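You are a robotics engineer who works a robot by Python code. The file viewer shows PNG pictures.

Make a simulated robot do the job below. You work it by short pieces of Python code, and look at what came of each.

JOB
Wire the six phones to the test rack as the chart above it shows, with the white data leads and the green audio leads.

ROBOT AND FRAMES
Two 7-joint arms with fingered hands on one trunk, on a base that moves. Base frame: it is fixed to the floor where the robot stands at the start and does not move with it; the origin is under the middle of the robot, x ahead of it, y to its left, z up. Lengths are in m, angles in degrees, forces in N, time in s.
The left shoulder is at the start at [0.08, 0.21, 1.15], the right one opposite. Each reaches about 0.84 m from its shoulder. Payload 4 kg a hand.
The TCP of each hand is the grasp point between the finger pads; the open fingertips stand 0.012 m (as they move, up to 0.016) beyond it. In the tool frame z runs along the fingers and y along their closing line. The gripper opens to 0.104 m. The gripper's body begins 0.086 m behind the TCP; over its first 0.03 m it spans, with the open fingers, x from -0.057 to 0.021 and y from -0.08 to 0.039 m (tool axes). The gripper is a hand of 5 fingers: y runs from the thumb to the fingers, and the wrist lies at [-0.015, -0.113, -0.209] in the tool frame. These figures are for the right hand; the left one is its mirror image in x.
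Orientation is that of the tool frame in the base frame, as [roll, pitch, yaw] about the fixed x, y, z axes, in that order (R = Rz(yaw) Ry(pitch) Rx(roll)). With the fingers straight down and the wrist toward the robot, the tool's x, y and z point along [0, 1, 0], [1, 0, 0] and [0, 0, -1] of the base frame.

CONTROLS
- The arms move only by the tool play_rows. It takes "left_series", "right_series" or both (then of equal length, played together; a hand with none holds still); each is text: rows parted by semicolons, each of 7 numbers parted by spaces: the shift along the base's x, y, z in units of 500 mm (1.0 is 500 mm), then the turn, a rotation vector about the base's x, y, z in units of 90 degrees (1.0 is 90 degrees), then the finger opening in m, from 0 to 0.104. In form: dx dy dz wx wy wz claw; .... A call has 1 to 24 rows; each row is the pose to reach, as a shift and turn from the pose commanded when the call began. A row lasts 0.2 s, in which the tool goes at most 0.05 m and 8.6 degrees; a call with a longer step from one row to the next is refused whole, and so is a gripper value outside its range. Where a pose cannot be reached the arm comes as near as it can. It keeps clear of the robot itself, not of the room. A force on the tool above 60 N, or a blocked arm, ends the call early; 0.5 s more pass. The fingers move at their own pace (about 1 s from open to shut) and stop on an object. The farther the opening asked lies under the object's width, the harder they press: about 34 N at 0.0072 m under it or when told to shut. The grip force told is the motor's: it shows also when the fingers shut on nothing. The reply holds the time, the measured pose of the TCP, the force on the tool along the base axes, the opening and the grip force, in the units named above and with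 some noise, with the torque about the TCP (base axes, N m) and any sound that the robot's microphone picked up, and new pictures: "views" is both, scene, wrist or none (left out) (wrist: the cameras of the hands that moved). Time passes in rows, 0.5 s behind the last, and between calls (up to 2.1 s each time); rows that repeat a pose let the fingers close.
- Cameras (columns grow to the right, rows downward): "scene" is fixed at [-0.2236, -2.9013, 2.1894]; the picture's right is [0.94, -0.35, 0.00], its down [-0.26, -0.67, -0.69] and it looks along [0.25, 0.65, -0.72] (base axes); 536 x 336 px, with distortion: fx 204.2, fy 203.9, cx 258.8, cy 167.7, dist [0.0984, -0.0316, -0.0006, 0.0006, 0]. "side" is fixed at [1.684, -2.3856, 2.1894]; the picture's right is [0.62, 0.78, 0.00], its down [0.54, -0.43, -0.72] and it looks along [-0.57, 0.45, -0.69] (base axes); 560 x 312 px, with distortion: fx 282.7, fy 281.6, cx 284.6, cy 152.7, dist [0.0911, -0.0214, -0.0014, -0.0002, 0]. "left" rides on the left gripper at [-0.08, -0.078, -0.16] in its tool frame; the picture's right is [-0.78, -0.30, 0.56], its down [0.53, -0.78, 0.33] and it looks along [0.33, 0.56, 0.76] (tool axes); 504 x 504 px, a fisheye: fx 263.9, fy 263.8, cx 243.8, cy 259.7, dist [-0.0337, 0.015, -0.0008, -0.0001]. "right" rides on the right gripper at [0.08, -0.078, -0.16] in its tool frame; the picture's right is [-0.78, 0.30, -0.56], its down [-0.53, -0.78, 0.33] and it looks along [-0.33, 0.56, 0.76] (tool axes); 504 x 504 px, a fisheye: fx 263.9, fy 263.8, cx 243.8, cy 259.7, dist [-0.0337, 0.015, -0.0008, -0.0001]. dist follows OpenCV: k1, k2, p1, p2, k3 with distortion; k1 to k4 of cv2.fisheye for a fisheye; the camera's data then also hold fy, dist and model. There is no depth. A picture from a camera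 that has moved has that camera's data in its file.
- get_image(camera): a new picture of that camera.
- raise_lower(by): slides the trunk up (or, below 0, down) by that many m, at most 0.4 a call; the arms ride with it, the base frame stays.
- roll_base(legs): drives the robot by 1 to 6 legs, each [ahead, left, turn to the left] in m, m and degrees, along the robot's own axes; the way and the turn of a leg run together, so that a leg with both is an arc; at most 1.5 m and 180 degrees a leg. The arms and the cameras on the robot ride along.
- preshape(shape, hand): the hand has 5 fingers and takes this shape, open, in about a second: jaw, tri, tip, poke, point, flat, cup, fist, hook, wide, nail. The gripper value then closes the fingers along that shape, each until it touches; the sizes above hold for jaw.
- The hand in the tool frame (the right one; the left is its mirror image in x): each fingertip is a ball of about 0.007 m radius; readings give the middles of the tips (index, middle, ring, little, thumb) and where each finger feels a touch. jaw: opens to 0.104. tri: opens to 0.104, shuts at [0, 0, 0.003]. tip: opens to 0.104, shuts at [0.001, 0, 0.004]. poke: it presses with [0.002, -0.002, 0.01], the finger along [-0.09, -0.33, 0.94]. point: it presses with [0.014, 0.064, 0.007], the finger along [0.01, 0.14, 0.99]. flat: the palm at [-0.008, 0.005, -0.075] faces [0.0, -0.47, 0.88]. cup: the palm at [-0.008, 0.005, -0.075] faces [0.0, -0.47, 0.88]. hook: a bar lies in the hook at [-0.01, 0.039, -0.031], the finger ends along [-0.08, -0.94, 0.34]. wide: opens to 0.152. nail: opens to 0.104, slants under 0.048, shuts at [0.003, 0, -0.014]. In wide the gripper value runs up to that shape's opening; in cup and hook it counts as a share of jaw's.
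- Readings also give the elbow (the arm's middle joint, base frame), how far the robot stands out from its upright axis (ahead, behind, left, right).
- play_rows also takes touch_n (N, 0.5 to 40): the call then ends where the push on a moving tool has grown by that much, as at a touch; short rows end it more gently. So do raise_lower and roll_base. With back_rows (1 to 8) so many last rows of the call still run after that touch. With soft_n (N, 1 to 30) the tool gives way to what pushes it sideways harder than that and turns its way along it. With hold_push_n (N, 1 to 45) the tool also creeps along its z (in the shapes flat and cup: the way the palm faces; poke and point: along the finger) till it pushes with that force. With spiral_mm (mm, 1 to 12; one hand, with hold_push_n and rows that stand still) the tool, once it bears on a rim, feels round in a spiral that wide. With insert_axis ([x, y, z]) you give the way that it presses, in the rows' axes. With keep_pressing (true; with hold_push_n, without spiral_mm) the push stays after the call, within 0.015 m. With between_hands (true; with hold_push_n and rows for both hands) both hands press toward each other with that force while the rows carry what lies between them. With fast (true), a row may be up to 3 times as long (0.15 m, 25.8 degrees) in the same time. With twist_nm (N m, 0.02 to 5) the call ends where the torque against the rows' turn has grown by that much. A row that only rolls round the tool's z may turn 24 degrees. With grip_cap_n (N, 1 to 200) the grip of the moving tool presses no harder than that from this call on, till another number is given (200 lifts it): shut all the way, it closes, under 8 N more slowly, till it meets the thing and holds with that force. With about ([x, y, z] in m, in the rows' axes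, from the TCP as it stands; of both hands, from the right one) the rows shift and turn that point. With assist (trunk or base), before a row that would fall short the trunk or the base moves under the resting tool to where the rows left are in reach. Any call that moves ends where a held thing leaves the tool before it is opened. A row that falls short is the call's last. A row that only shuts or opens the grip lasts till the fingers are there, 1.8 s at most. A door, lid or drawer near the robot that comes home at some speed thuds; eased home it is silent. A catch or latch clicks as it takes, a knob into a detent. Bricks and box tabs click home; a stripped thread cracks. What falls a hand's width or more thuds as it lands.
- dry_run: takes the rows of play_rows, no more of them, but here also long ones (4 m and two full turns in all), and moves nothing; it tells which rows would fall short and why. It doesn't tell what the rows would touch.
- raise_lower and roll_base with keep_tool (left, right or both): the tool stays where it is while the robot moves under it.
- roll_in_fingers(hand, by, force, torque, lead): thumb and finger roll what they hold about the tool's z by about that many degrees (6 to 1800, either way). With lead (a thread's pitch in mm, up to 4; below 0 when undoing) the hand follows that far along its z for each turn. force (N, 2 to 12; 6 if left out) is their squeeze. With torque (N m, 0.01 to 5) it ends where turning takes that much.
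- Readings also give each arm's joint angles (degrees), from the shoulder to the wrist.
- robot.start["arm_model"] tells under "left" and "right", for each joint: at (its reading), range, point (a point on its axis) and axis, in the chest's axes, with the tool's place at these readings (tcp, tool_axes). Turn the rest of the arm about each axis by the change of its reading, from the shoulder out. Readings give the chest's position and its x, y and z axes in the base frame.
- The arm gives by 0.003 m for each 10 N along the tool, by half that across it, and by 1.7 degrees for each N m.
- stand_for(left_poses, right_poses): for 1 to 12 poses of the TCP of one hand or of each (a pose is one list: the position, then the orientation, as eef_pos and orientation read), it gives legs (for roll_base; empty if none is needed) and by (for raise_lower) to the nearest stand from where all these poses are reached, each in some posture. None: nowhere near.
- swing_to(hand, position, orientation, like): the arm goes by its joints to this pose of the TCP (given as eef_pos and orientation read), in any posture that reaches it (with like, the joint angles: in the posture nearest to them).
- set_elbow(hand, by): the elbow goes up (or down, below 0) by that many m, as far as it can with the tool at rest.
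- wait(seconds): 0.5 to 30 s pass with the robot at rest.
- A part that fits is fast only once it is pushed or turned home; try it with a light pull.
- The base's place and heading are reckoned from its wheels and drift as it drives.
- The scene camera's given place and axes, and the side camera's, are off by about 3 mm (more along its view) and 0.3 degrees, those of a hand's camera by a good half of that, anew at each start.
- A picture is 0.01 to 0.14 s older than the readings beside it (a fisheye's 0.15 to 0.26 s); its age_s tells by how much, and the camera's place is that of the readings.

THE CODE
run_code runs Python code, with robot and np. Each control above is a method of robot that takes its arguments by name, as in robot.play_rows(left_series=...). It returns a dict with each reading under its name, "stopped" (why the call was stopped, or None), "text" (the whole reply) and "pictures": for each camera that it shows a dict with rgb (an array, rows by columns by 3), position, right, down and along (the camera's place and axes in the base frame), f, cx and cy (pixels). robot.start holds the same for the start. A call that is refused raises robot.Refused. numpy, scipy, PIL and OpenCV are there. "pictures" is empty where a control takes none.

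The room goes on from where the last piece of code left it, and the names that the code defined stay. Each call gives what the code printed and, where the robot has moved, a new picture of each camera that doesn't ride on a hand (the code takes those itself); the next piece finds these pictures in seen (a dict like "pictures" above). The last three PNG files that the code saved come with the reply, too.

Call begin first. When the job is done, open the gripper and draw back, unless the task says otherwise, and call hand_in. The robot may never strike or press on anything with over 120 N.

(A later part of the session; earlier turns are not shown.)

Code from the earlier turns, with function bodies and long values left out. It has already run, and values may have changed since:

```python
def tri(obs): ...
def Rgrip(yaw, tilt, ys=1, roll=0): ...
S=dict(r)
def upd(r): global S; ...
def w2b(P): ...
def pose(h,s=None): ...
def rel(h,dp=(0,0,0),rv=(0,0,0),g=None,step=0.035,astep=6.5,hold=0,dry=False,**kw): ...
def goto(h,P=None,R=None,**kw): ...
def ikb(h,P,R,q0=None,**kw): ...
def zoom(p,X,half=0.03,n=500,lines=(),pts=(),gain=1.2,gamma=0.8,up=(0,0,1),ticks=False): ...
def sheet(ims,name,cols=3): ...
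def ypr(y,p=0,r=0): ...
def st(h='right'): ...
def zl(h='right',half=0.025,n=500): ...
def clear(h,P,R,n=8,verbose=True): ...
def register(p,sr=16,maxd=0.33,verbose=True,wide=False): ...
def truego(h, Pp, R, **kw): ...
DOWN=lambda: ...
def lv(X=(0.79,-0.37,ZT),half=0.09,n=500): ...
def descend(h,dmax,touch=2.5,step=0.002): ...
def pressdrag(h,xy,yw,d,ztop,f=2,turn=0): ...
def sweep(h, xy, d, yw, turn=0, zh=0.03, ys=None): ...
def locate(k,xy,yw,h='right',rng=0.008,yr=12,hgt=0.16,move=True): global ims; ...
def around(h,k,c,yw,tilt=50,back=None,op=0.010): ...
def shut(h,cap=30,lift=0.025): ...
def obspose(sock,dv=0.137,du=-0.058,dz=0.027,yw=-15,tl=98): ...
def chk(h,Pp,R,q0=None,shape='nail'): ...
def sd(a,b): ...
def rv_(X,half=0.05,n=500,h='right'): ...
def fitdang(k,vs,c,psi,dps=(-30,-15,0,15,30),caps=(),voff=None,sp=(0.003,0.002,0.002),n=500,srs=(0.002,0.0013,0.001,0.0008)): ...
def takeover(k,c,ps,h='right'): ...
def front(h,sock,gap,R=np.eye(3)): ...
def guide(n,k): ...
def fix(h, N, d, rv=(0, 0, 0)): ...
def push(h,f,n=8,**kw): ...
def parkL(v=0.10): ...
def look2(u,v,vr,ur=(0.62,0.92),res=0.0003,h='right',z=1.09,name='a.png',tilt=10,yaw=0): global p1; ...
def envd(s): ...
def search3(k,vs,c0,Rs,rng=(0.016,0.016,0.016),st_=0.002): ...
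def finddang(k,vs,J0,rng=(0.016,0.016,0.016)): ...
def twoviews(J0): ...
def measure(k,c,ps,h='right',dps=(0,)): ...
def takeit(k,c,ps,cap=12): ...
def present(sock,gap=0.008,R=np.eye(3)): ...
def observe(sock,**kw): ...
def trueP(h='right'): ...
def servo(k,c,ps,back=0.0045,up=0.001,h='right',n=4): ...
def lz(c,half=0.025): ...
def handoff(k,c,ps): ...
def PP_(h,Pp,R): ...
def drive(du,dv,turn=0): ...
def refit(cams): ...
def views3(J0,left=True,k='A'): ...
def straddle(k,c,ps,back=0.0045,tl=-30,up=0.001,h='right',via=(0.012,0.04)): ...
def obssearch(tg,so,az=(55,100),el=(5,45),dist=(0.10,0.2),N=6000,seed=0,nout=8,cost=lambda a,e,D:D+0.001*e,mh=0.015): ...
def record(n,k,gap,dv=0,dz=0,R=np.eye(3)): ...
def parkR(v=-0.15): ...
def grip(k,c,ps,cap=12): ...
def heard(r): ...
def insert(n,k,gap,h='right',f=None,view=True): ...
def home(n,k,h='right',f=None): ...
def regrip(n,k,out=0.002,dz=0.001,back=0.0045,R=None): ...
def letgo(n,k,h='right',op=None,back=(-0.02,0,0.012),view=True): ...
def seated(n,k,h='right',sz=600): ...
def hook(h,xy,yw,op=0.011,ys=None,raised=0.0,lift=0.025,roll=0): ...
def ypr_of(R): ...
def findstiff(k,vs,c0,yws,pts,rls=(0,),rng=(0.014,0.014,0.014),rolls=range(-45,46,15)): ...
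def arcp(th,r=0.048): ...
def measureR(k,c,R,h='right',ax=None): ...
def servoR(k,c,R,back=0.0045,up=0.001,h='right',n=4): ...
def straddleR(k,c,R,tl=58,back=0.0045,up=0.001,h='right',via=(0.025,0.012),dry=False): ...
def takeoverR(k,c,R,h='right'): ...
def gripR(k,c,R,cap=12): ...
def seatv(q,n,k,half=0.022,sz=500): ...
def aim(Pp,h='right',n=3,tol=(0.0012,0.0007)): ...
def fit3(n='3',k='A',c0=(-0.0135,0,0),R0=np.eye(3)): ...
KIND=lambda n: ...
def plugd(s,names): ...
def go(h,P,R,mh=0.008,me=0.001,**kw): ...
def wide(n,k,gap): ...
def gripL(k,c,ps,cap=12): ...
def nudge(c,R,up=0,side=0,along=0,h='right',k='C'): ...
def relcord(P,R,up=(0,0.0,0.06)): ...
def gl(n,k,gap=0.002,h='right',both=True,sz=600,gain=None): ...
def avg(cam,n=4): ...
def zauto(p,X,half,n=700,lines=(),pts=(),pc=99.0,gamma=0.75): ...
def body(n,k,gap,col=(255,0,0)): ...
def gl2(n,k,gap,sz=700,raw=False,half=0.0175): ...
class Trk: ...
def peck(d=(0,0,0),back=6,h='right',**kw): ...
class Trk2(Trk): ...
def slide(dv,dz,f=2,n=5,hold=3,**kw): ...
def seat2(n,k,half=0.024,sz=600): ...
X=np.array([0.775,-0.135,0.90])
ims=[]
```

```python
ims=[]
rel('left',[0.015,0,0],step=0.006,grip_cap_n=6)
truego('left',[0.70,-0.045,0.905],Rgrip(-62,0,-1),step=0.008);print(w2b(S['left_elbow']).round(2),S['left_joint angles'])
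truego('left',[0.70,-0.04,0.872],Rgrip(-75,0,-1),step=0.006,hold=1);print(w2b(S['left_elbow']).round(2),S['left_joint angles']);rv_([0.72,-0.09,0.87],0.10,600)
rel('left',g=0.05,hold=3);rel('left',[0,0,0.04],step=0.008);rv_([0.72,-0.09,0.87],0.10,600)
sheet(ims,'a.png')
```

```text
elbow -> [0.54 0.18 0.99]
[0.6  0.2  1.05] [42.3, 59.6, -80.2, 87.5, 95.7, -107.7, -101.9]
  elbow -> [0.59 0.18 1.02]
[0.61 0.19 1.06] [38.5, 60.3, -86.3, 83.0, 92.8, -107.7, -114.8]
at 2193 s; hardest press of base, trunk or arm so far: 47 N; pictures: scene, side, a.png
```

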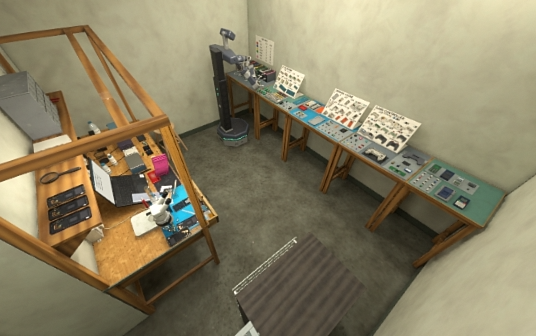

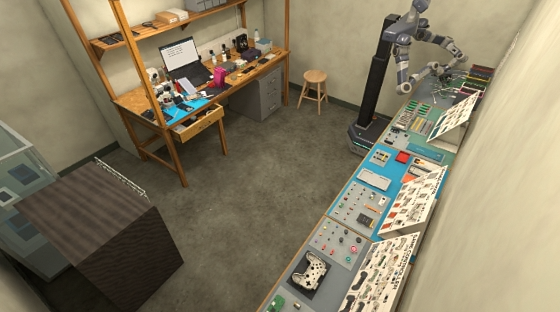

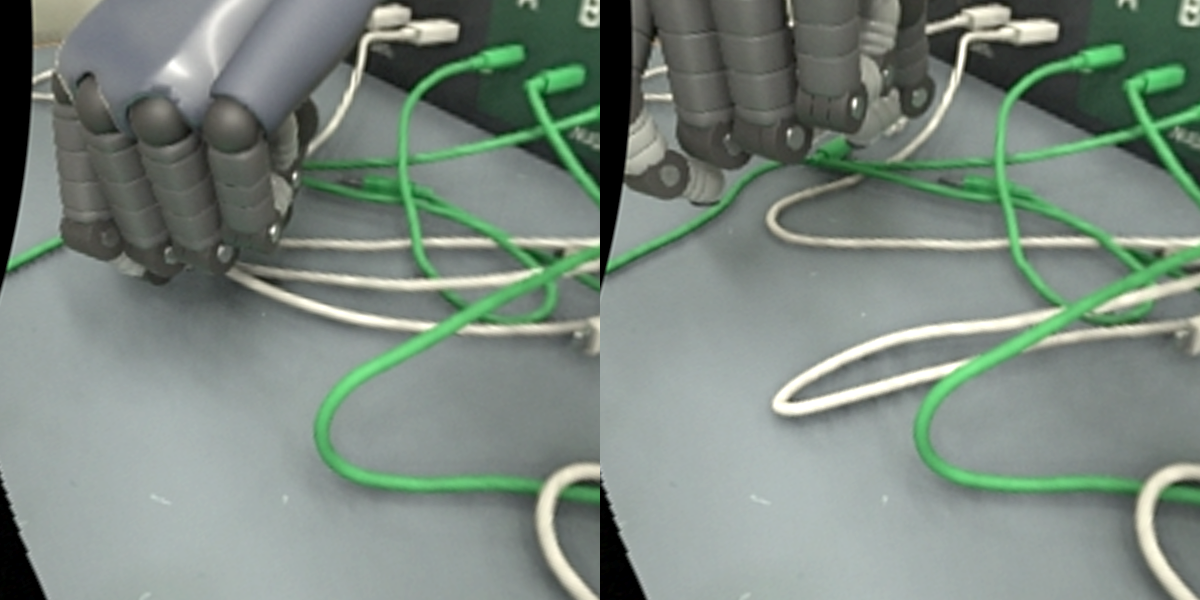

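```python
ims=[]
go('left',np.array([0.74,0.0,0.97]),Rgrip(-35,20,-1),g=0.022);go('left',np.array([0.88,0.06,1.09]),Rgrip(0,72,-1))
look2(0.68,-0.17,(-0.30,0.10),(0.60,0.92),res=0.0003,z=1.12,name='a.png')
```

```text
elbow -> [0.62 0.19 1.07]
  elbow -> [0.6  0.2  1.05]
  elbow -> [0.58 0.2  1.04]
  elbow -> [0.56 0.2  1.02]
  elbow -> [0.55 0.2  1.01]
  elbow -> [0.54 0.19 1.  ]
  elbow -> [0.53 0.2  0.99]
  elbow -> [0.52 0.18 0.98]
  elbow -> [0.54 0.13 0.96]
reg right 5 0 dTCP mm [-1.1 -0.2  0.8] drot [-0.03 -0.01  0.  ] med 0.13
at 2213 s; hardest press of base, trunk or arm so far: 47 N; pictures: scene, side, a.png
```

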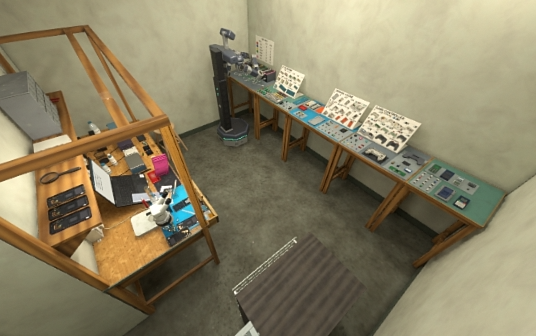

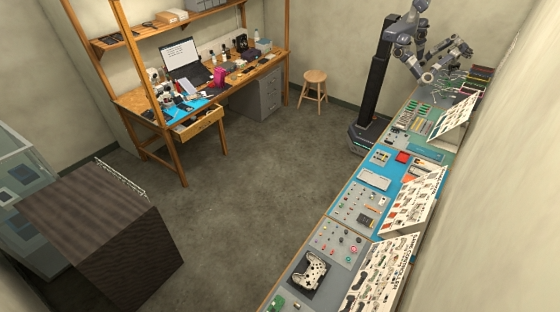

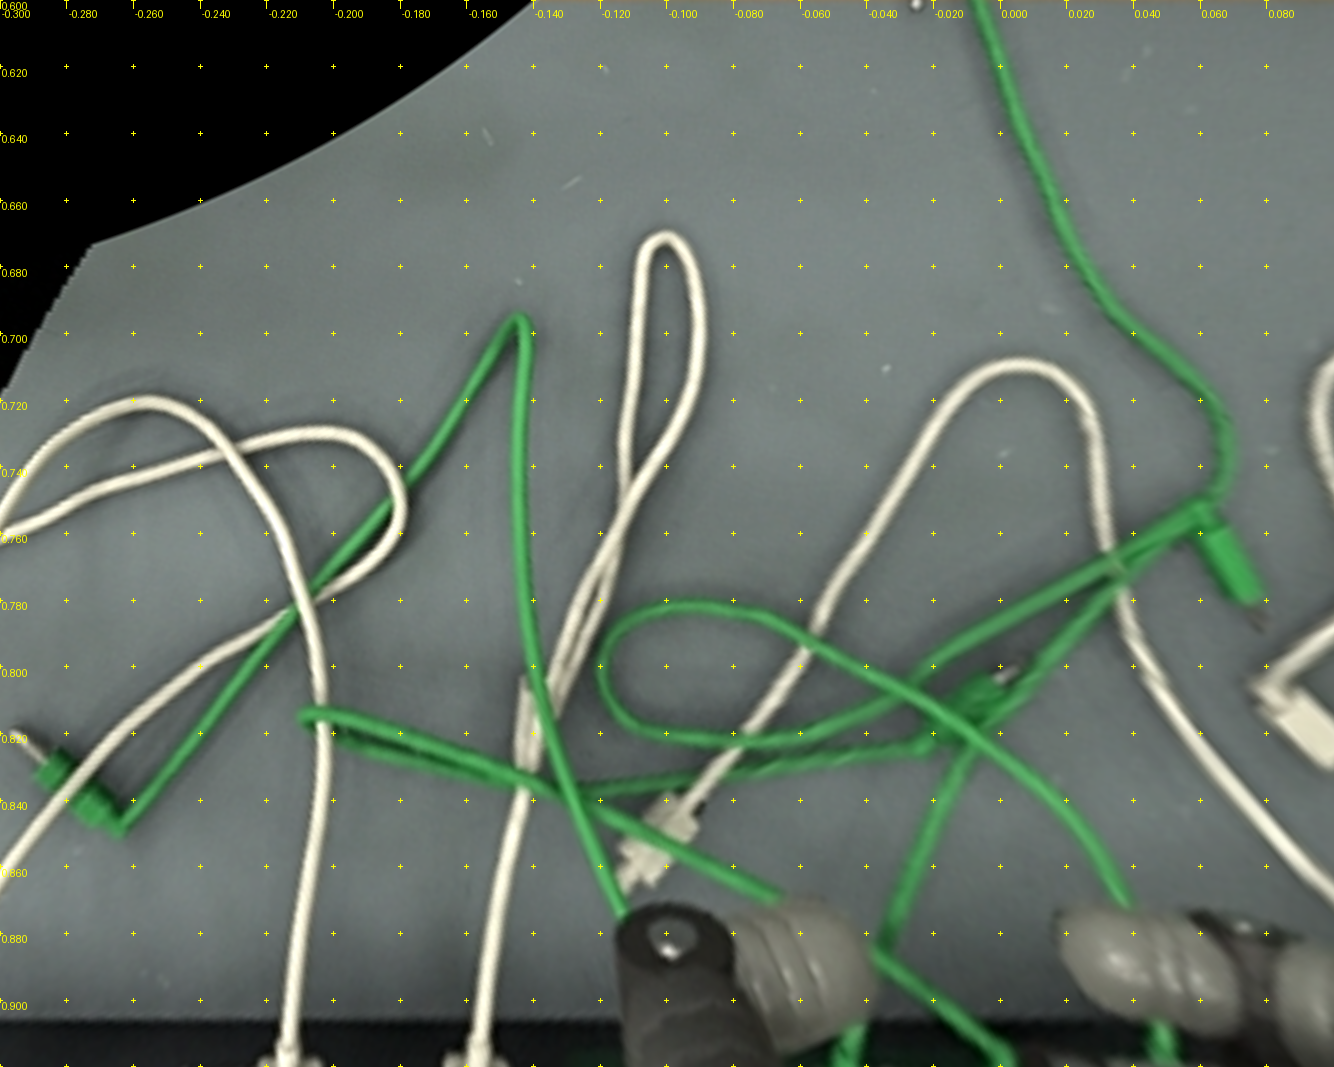

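```python
ims=[]
upd(robot.preshape(shape='tip',hand='right'))
Rs=Rgrip(-100,0,1)
truego('right',[0.765,-0.131,0.90],Rs,g=0.0,grip_cap_n=5,hold=1);zl('right',0.05)
truego('right',[0.762,-0.1305,0.8655],Rs,step=0.006,hold=1,me=-0.01);zl('right',0.05);st()
sheet(ims,'a.png')
```

```text
goto err [ 0.0042  0.0001 -0.0012]
  clear right {'table': 0.005}
  p [ 0.7609 -0.131   0.8682] F [ 0.1 -0.1 -0. ] w 0.0 gf 5.6 tips [0.003, 0.0029, 0.004] [0.0003, -0.0069, 0.0035] touch None
at 2221 s; hardest press of base, trunk or arm so far: 47 N; pictures: scene, side, a.png
```

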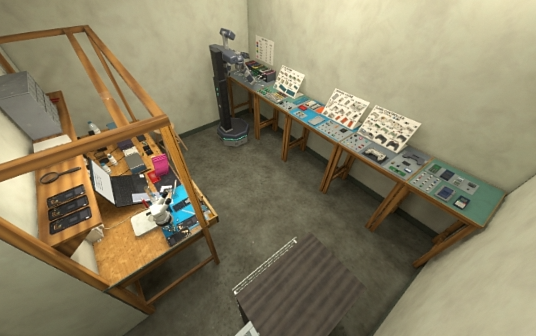

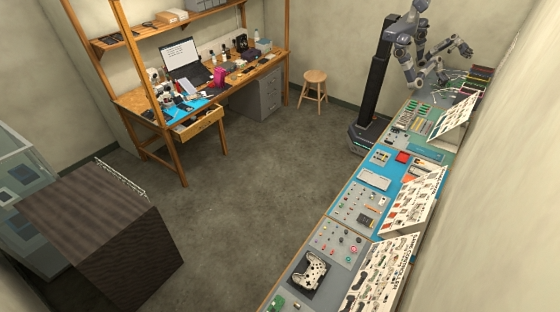

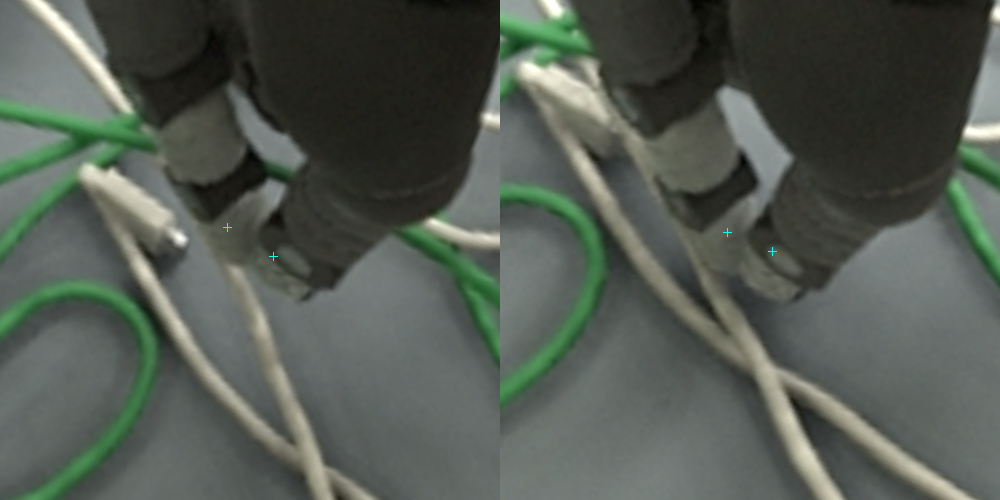

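```python
ims=[]
rel('right',[-0.006,0.035,-0.001],step=0.005,touch_n=4);zl('right',0.06);st()
rel('right',[-0.008,0.04,0.001],step=0.005,touch_n=4);zl('right',0.06);st()
rel('right',[0,-0.005,0.045],step=0.008);zl('right',0.08);sheet(ims,'b.png')
upd(robot.preshape(shape='nail',hand='right'))
look2(0.68,-0.17,(-0.24,0.06),(0.62,0.92),res=0.0003,z=1.12,name='a.png')
```

```text
p [ 0.7547 -0.0966  0.8682] F [ 0.3 -0.4 -0. ] w 0.0 gf 3.5 tips [0.003, 0.0029, 0.004] [0.0003, -0.0069, 0.0035] touch None
  p [ 0.7461 -0.0561  0.8695] F [ 0.   0.5 -0.2] w 0.0 gf 4.7 tips [0.0017, 0.0033, 0.0041] [0.0003, -0.0069, 0.0035] touch None
reg right 5 0 dTCP mm [ 0.6  2.1 -0.3] drot [ 0.03 -0.01  0.  ] med 0.26
at 2234 s; hardest press of base, trunk or arm so far: 47 N; pictures: scene, side, b.png, a.png
```

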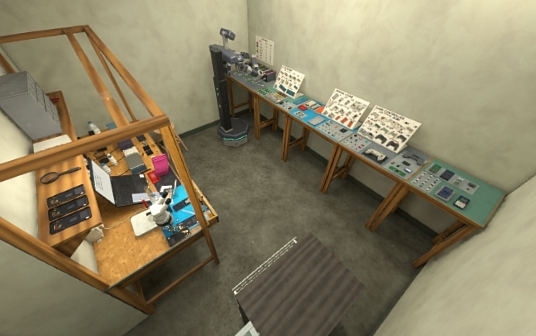

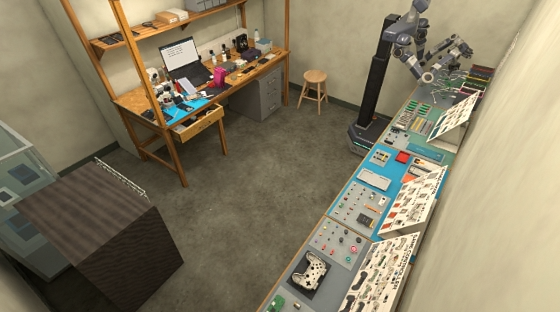

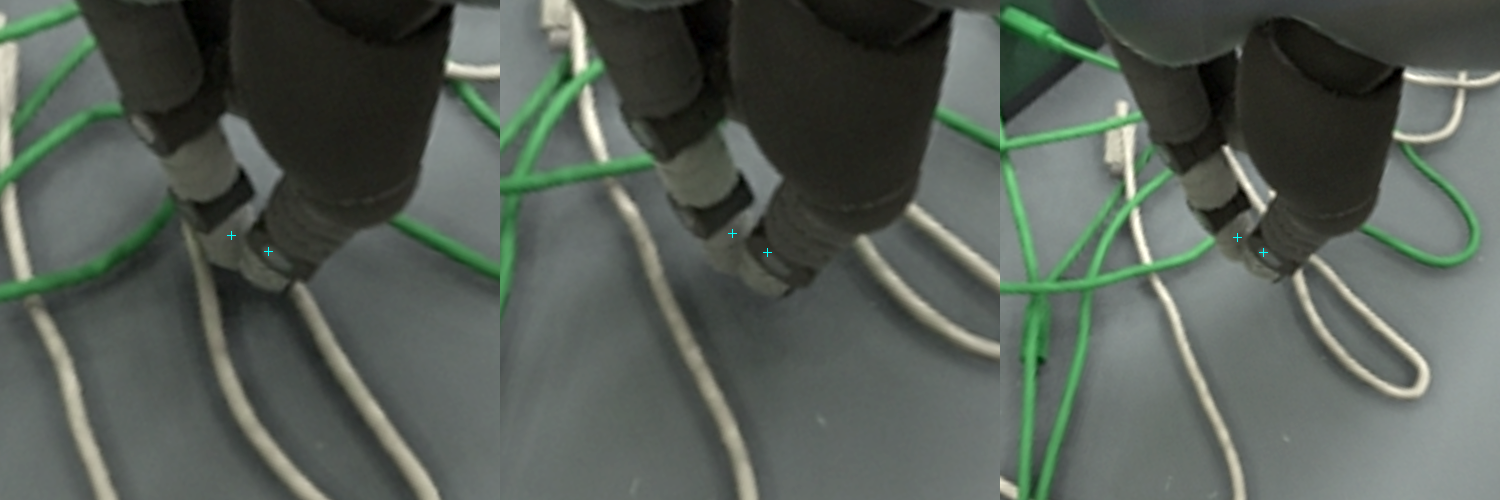

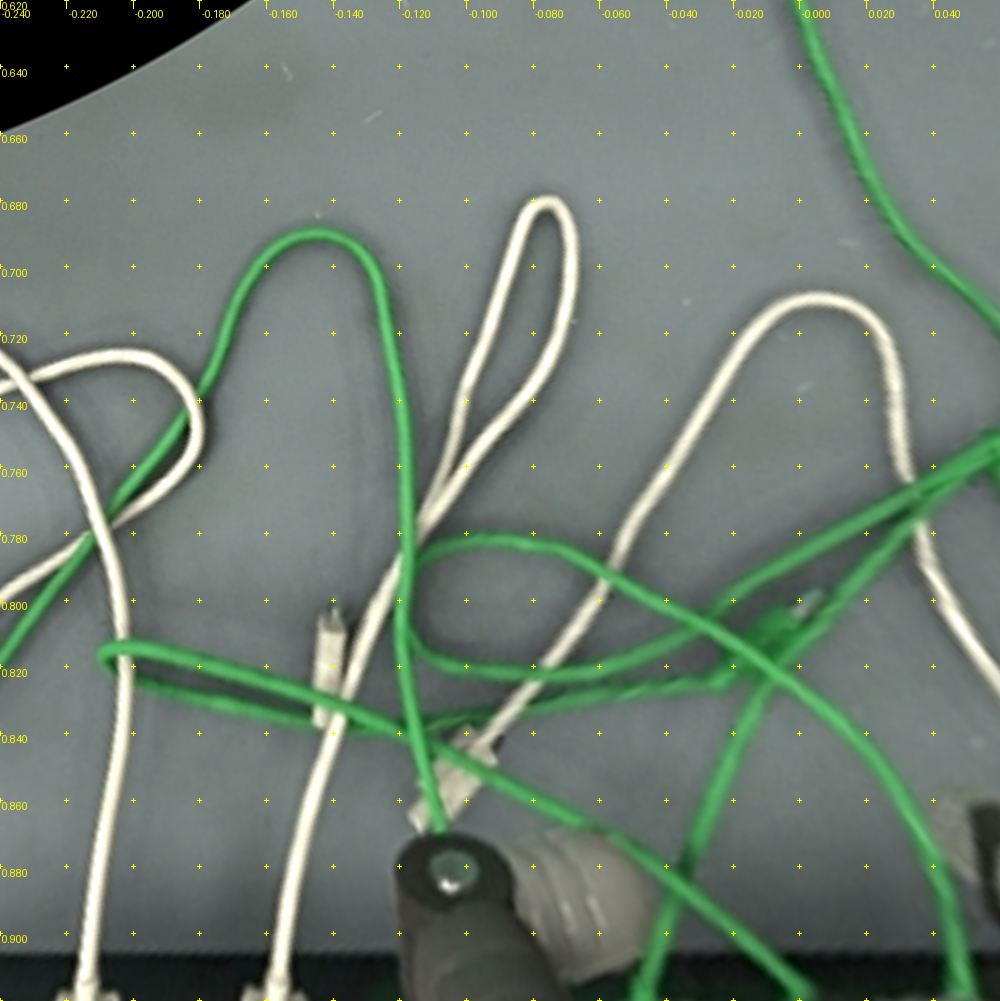

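```python
truego('right',[0.74,-0.38,1.04],Rgrip(-10,25,1),g=0.03)
go('left',np.array([0.78,0.02,1.0]),Rgrip(20,35,-1));go('left',np.array([0.73,-0.05,0.95]),Rgrip(80,0,-1));print(w2b(S['left_elbow']).round(2),S['left_joint angles'])
for y in (-45,-30,-17):
    Rt=Rgrip(y,0,1);r=goto('left',np.array([0.722,-0.097,0.87]),Rt,dry=True);print(y,r['text'][:200].split('\n')[0]);print(clear('left',np.array([0.722,-0.097,0.87]),Rt,verbose=False))
    q,e,m,pts=ikb('left',np.array([0.722,-0.097,0.87]),Rt,np.array(S['left_joint angles'],float),it=60);print(q.round(),e,m,pts[3].round(2))
```

```text
[0.46 0.04 0.91] [23.1, 12.3, -33.3, 131.6, 5.0, -104.5, 6.0]
-45 every row is in reach
{'rack': np.float64(0.12218692816380382), 'table': np.float64(0.024000000000000028), 'wall': np.float64(0.2412840354847507), 'board': np.float64(0.3159149434730506), 'board2': np.float64(0.3395644925248879), 'bits': np.float64(0.26810324315678447), 'plugs': np.float64(0.10894457299562949), 'hand': np.float64(0.10414601314254843)}
[ -30.   11.  -10.  110.  -38. -112.   69.] 0.003220339877313119 3.0 [0.45 0.   0.91]
-30 every row is in reach
{'rack': np.float64(0.12199891675057849), 'table': np.float64(0.024000000000000028), 'wall': np.float64(0.24136966012496403), 'board': np.float64(0.3080798258736766), 'board2': np.float64(0.32809232817375783), 'bits': np.float64(0.27165554328747676), 'plugs': np.float64(0.11134168514355787), 'hand': np.float64(0.10761755062153502)}
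[ -66.   18.   32.  104.  -52. -112.   73.] 0.011449060868628614 3.0 [ 0.44 -0.06  0.92]
-17 every row is in reach
{'rack': np.float64(0.1218757005196441), 'table': np.float64(0.024000000000000028), 'wall': np.float64(0.24141783562231806), 'board': np.float64(0.30942905725457015), 'board2': np.float64(0.3259563313564049), 'bits': np.float64(0.2770031774379011), 'plugs': np.float64(0.1134290605883102), 'hand': np.float64(0.09366401890233152)}
[ -83.   32.   59.   98.  -68. -108.   76.] 3.0188439308213407e-16 7.046877280599489 [ 0.41 -0.13  0.95]
at 2245 s; hardest press of base, trunk or arm so far: 47 N; pictures: scene, side
```

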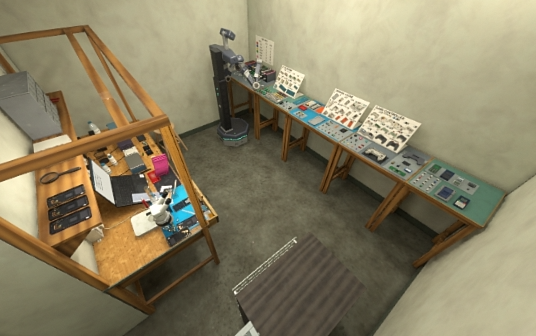

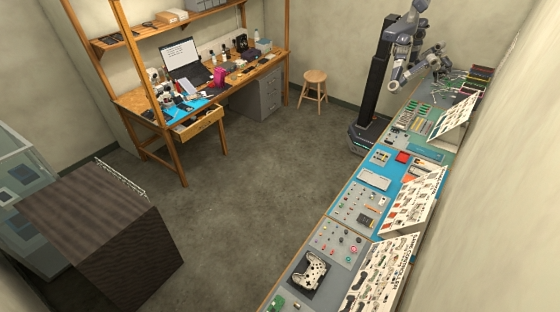

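```python
ims=[]
go('left',np.array([0.73,-0.08,0.93]),Rgrip(0,0,-1))
hook('left',(0.722,-0.0975),-17,op=0.010,roll=2,lift=0.025);print(w2b(S['left_elbow']).round(3),S['left_joint angles'])
q=rv_(trueP('left'),0.08);sheet(ims,'a.png')
```

```text
hook err mm [-0.3  0.7  0. ] False
  p [ 0.725  -0.0996  0.8451] F [-0.1  0.6  2.3] w 0.0104 gf 0.1 tips [-0.003, 0.0122, -0.0129] [-0.0029, -0.0132, -0.0153] touch [[-0.0062, 0.0161, -0.0064], None, None, None, None]
  p [ 0.7247 -0.1015  0.8446] F [-0.6 -0.3  3.1] w 0.0 gf 6.3 tips [-0.0028, 0.0055, -0.0134] [-0.0017, -0.0077, -0.0148] touch None
[0.531 0.131 0.954] [40.3, 34.2, -58.4, 95.7, 66.5, -102.2, -69.1]
at 2260 s; hardest press of base, trunk or arm so far: 47 N; pictures: scene, side, a.png
```

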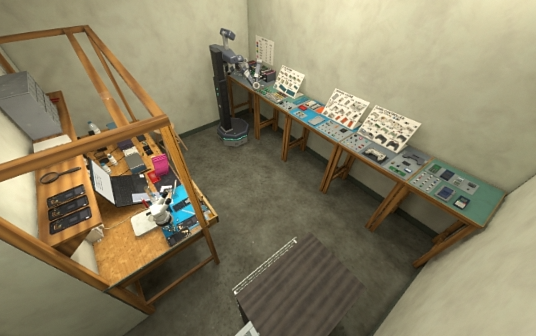

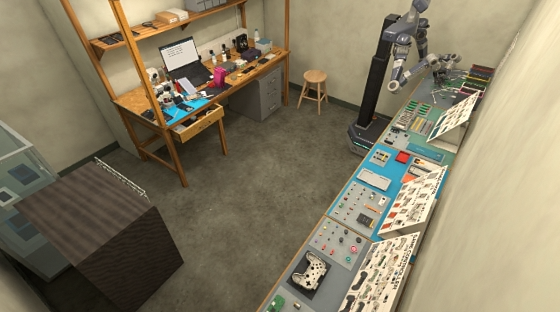

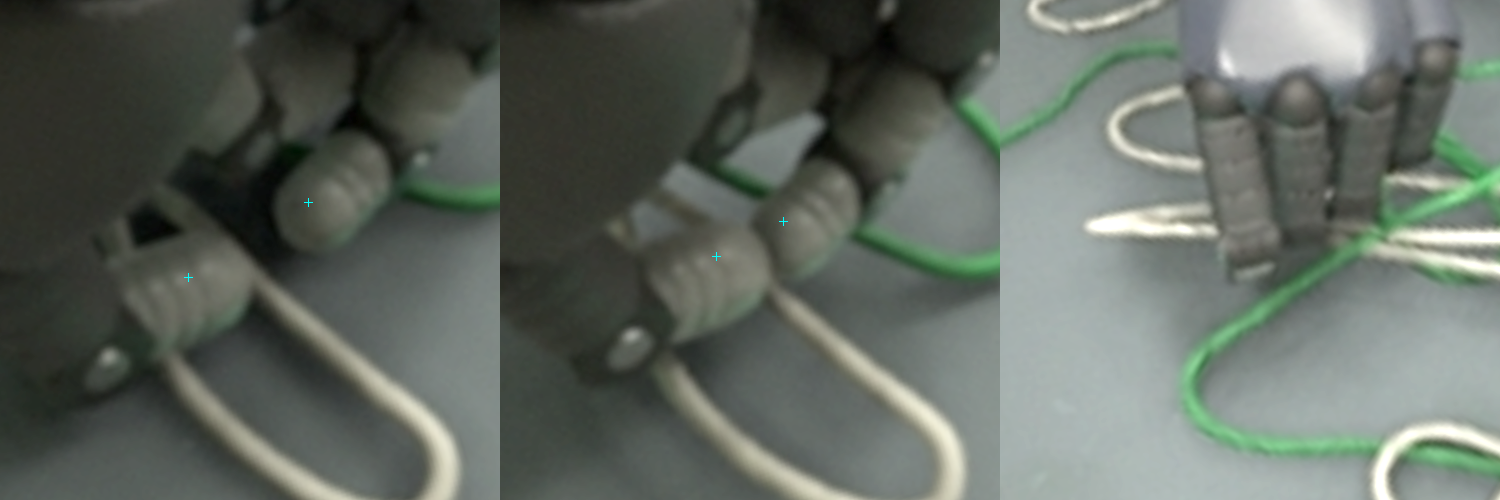

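```python
ims=[]
truego('left',[0.655,-0.085,0.905],Rgrip(-20,0,-1),step=0.007,hold=1);st('left');rv_([0.73,-0.12,0.88],0.11,600)
truego('left',[0.665,-0.085,0.97],Rgrip(-25,5,-1),step=0.007,hold=1);st('left');rv_([0.73,-0.12,0.92],0.11,600)
truego('left',[0.68,-0.10,1.015],Rgrip(-35,8,-1),step=0.007,hold=2);st('left');rv_([0.73,-0.13,0.94],0.11,600)
sheet(ims,'a.png')
```

```text
p [ 0.6595 -0.0894  0.8887] F [ 1.2 -0.6  0.5] w 0.0 gf 6.1 tips [-0.0028, 0.0055, -0.0134] [-0.0017, -0.0077, -0.0148] touch None
  p [ 0.6691 -0.0897  0.9569] F [-0.1 -0.1  0. ] w 0.0 gf 6.2 tips [-0.0028, 0.0055, -0.0134] [-0.0017, -0.0077, -0.0148] touch None
  elbow -> [0.56 0.16 0.99]
  p [ 0.6844 -0.1039  1.0022] F [ 0.5 -0.2 -0.2] w 0.0 gf 5.4 tips [-0.0028, 0.0055, -0.0134] [-0.0017, -0.0077, -0.0148] touch None
at 2271 s; hardest press of base, trunk or arm so far: 47 N; pictures: scene, side, a.png
```

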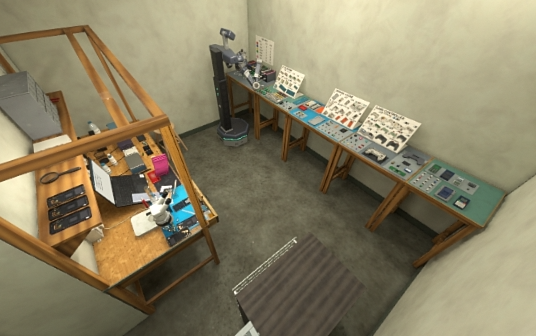

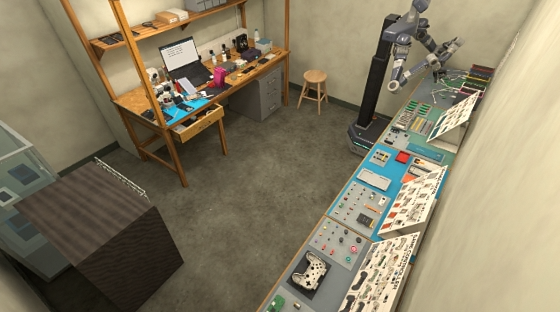

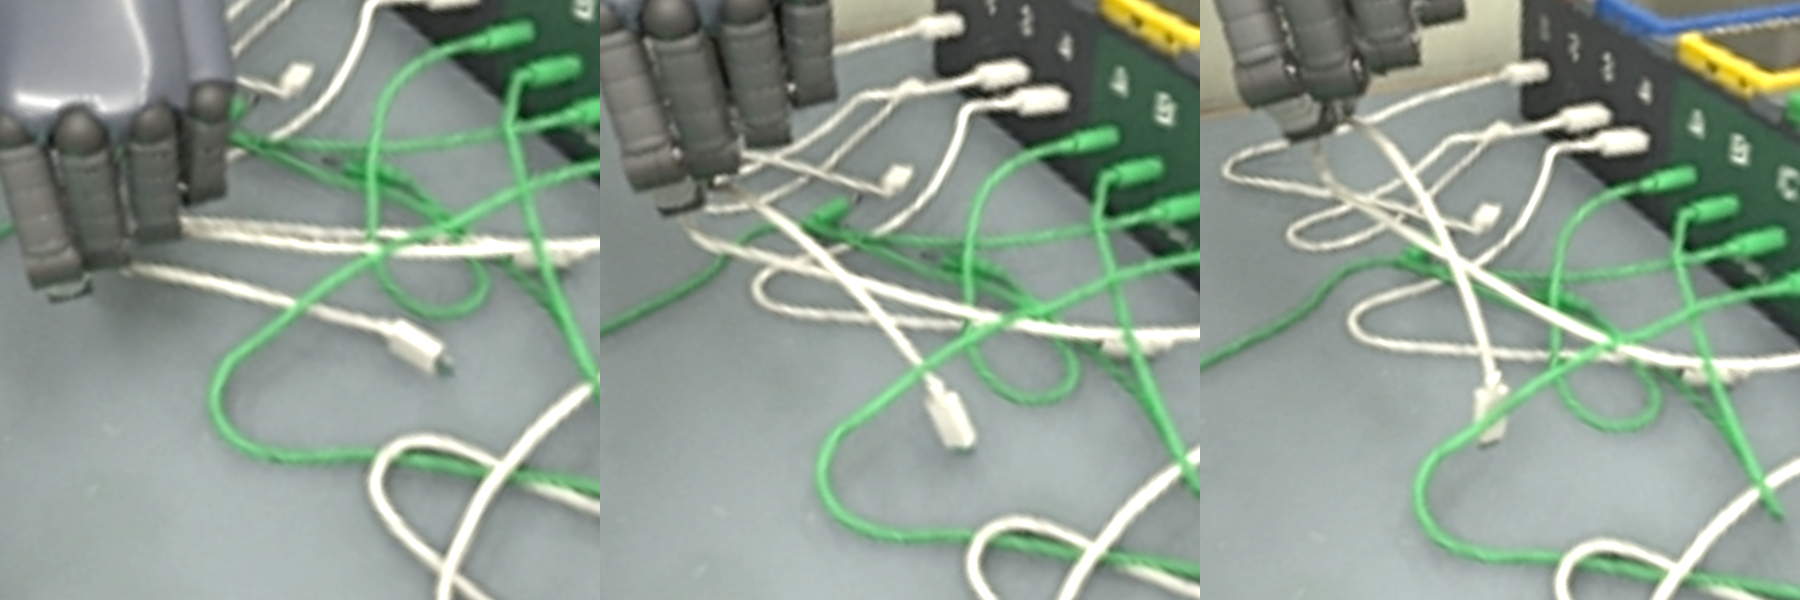

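```python
ims=[]
truego('left',[0.672,-0.105,1.032],Rgrip(-42,10,-1),step=0.007);st('left')
truego('left',[0.672,-0.15,1.038],Rgrip(-52,10,-1),step=0.006,hold=3);st('left');q=register(rv_([0.71,-0.18,0.94],0.11,600),verbose=False)
J0=np.array([0.71,-0.19,0.93]);vs=views3(J0,left=False);X0=[zoom(x,J0,0.06,600) for x in vs];ims+=X0;sheet(ims,'a.png')
```

```text
p [ 0.675  -0.1119  1.0198] F [-1.   0.5 -0.9] w 0.0 gf 6.4 tips [-0.0028, 0.0055, -0.0134] [-0.0017, -0.0077, -0.0148] touch None
  p [ 0.6763 -0.1574  1.0236] F [ 0.4  0.1 -0.7] w 0.0 gf 6.0 tips [-0.0028, 0.0055, -0.0134] [-0.0017, -0.0077, -0.0148] touch None
  reg [False, False]
at 2282 s; hardest press of base, trunk or arm so far: 47 N; pictures: scene, side, a.png
```

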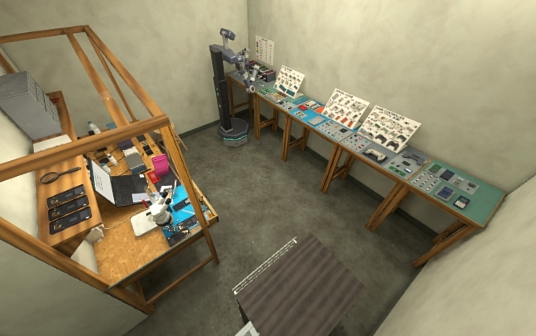

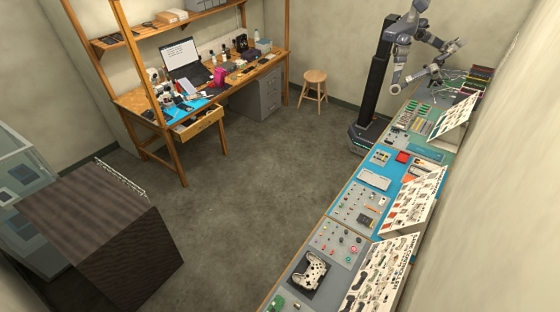

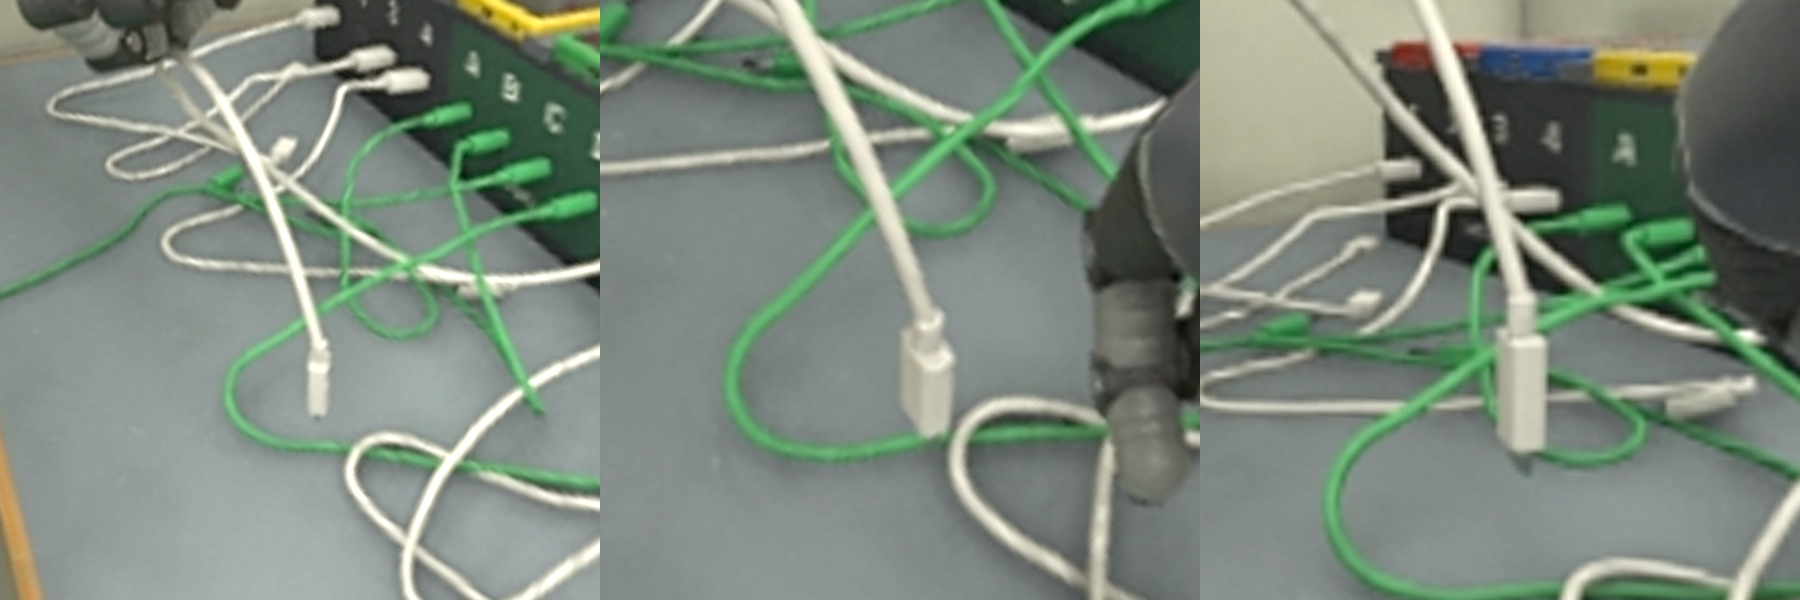

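```python
X,e=tri([(vs[0],X0[0].inv(328,318)),(vs[1],X0[1].inv(321,297))]);print(X,e)
ims=[];c,ps=finddang('C',vs,X,(0.006,0.006,0.006));sheet(ims,'a.png')
for tl in (60,50,45): straddleR('C',c,ypr(ps,90,0),tl,dry=True,via=(0.018,0.025))
```

```text
[ 0.7091 -0.1992  0.9327] [array([-0.2, -0.1]), array([0. , 0.2])]
  search [(75.0, -15), (70.9, 0), (67.4, -45), (66.1, -30)]
  dang [ 0.7085 -0.1999  0.9147] psi -13.9 axis [-0.007 -0.001 -1.   ] inl 140 / 165
{} hand 0.0652 every row is in reach
{} hand 0.0555 every row is in reach
{} hand 0.0766 every row is in reach
{} hand 0.0704 every row is in reach
{} hand 0.08 every row is in reach
{} hand 0.0798 every row is in reach
at 2282 s; hardest press of base, trunk or arm so far: 47 N; pictures: scene, side, a.png
```

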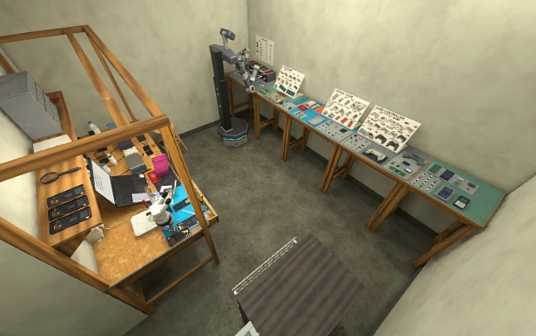

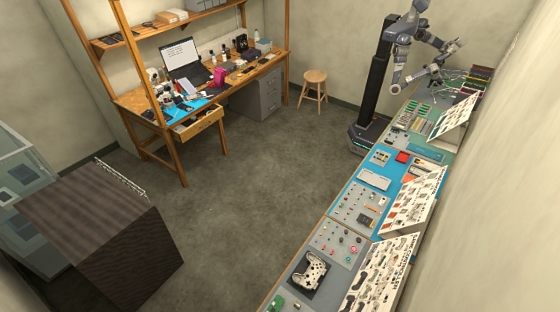

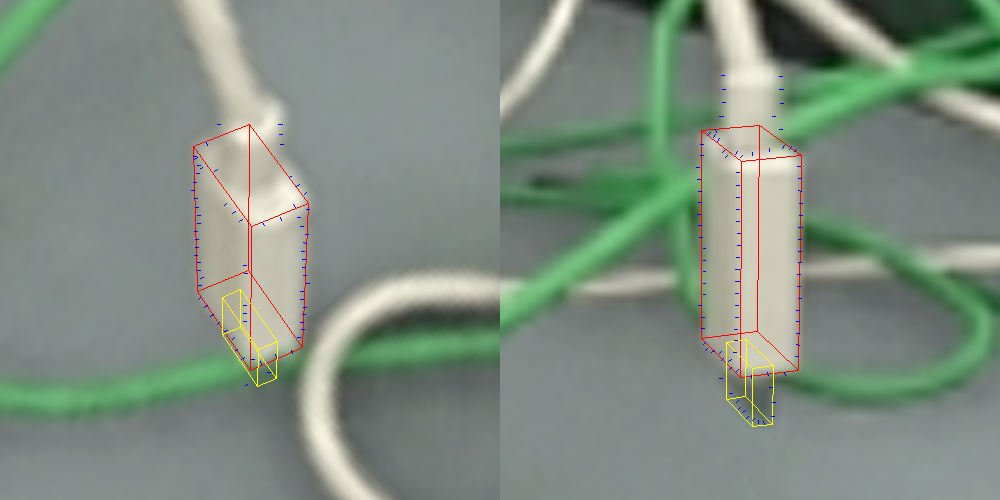

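```python
ims=[]
c,ps=straddle('C',c,ps,back=0.0045,via=(0.018,0.025));R=ypr(ps,90,0);ims=[];p=nudge(c,R);sheet(ims,'a.png')
```

```text
tips in plug frame mm (along,side,up) [[-2.8, 19.6, 2.3], [-3.9, -13.2, 3.5]] shift 0.6 psi -16.4 True
   off [-0.6 -2.2 -1.4]
  tips in plug frame mm (along,side,up) [[-3.9, 16.0, 1.6], [-5.0, -16.8, 2.8]] shift 0.2 psi -15.0 True
   off [ 0.5  1.4 -0.7]
  tips in plug frame mm (along,side,up) [[-3.6, 18.2, 0.4], [-4.8, -14.6, 1.6]] shift -0.0 psi -16.4 True
   off [ 0.3 -0.8  0.5]
at 2291 s; hardest press of base, trunk or arm so far: 47 N; pictures: scene, side, a.png
```

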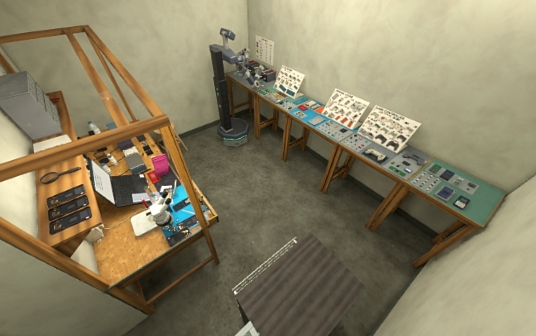

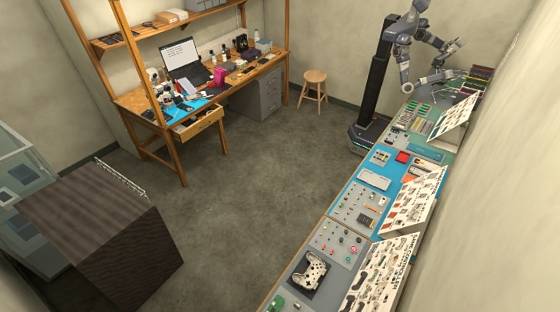

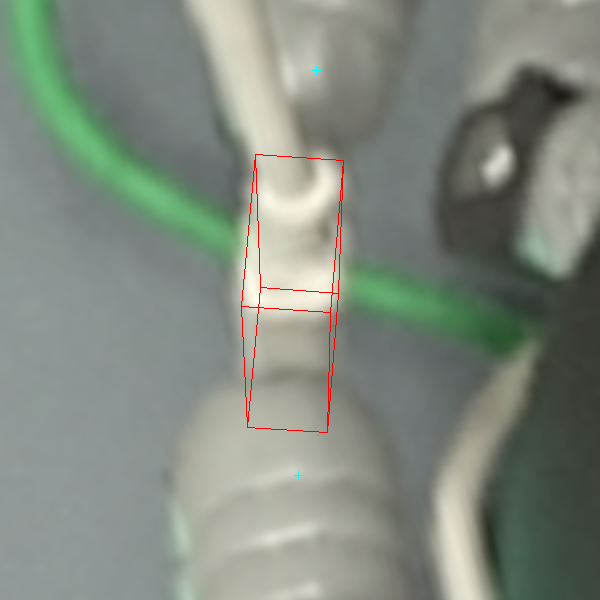

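```python
ims=[]
gripL('C',c,ps,10);p=nudge(c,R)
truego('left',[0.66,-0.13,0.99],Rgrip(-50,8,-1),step=0.012)
relcord([0.65,-0.11,0.935],Rgrip(-45,5,-1));p=nudge(c,R);st();sheet(ims,'a.png')
```

```text
p [ 0.7048 -0.1979  0.9056] F [ 0.1 -0.  -0.1] w 0.0089 gf 5.1 tips [0.0031, 0.0116, -0.0143] [0.0022, -0.0134, -0.0153] touch [[0.0025, 0.0057, -0.0145], None, None, None, [0.0023, -0.0067, -0.0137]]
  p [ 0.7048 -0.1979  0.9056] F [-0.1  0.1 -0.2] w 0.008 gf 10.4 tips [0.0031, 0.0116, -0.0143] [0.003, -0.013, -0.015] touch [[0.0008, 0.0053, -0.0114], None, None, None, [0.0008, -0.0073, -0.0107]]
  in tool [ 1.2 -0.6 -9.9]
  elbow -> [0.56 0.16 0.98]
  p [ 0.7048 -0.1978  0.9055] F [-0.1  0.2 -0.4] w 0.0079 gf 9.8 tips [0.0031, 0.0116, -0.0143] [0.003, -0.013, -0.015] touch [[0.0019, 0.0048, -0.0102], None, None, None, [-0.0004, -0.007, -0.012]]
at 2304 s; hardest press of base, trunk or arm so far: 47 N; pictures: scene, side, a.png
```

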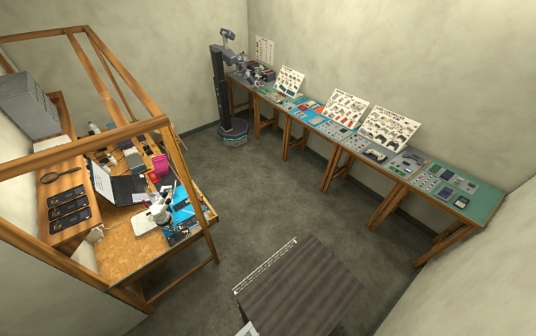

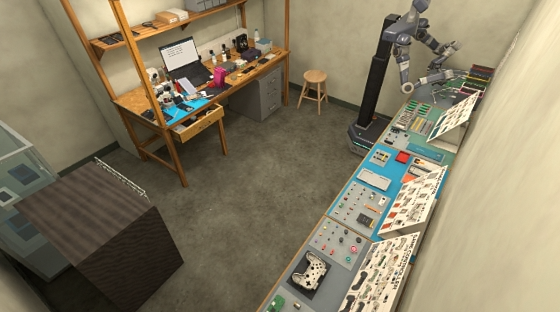

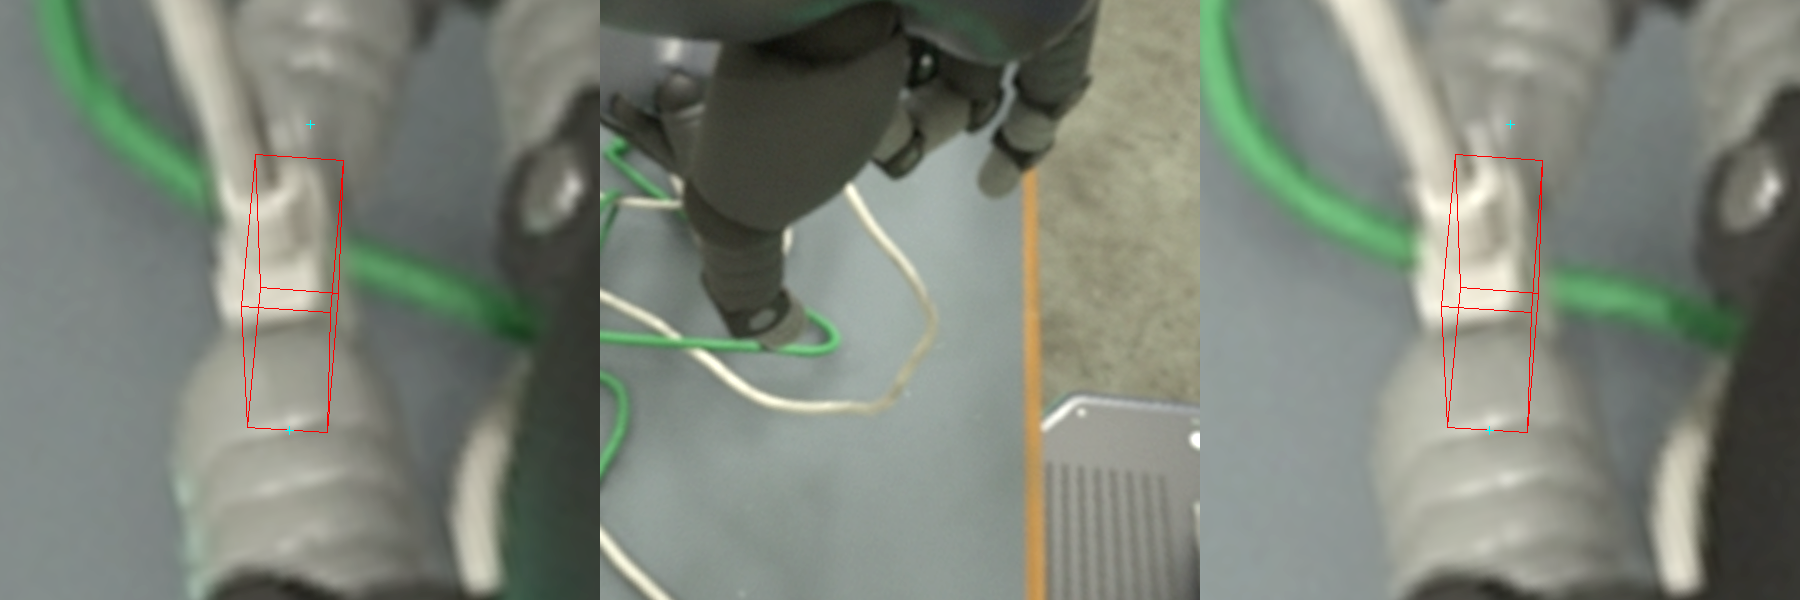

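```python
ims=[]
go('left',np.array([0.70,0.04,1.03]),Rgrip(-15,40,-1),g=0.022);go('left',np.array([0.86,0.14,1.10]),Rgrip(-10,75,-1))
P,R_=pose('right');go('right',P+[0,0,0.06],R_,step=0.012)
P,Rt=front('right','yellowC',0.09);go('right',P+[0,-0.03,0.015],Rt,step=0.012,astep=6);st()
present('yellowC',0.016,ypr(0,5,0))
def obsP(n,dv=0.125,du=-0.036,dz=0.05,tl=88):
    Pl,Rl=obspose(n,dv=dv,du=du,dz=dz,tl=tl);go('left',Pl+[-0.015,0.03,0.015],Rl);go('left',Pl,Rl,hold=1)
obsP('yellowC');gl2('yellowC','C',0.016,half=0.025);sheet(ims,'a.png',2)
```

```text
elbow -> [0.57 0.2  1.02]
  elbow -> [0.54 0.18 0.99]
  elbow -> [0.51 0.17 0.97]
  elbow -> [0.47 0.15 0.95]
  p [ 0.8095 -0.0268  0.9726] F [ 0.2 -0.1  0.5] w 0.0074 gf 9.3 tips [0.0032, 0.0094, -0.0132] [0.003, -0.013, -0.015] touch [[0.0018, 0.0051, -0.012], None, None, None, [0.0009, -0.007, -0.0104]]
  p [0.8844 0.0045 0.957 ] F [0.5 0.7 0.4] w 0.0073 gf 9.7 tips [0.0037, 0.0103, -0.013] [0.003, -0.013, -0.015] touch [[0.0014, 0.0051, -0.0109], None, None, None, [0.0017, -0.0066, -0.0119]]
  reg True True
  p [0.8843 0.005  0.9564] F [ 0.1 -0.5  0. ] w 0.0073 gf 9.9 tips [0.0022, 0.0101, -0.0148] [0.0035, -0.0123, -0.0156] touch [[0.0016, 0.0051, -0.0112], None, None, None, [0.0027, -0.0068, -0.0117]]
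at 2333 s; hardest press of base, trunk or arm so far: 47 N; pictures: scene, side, a.png
```

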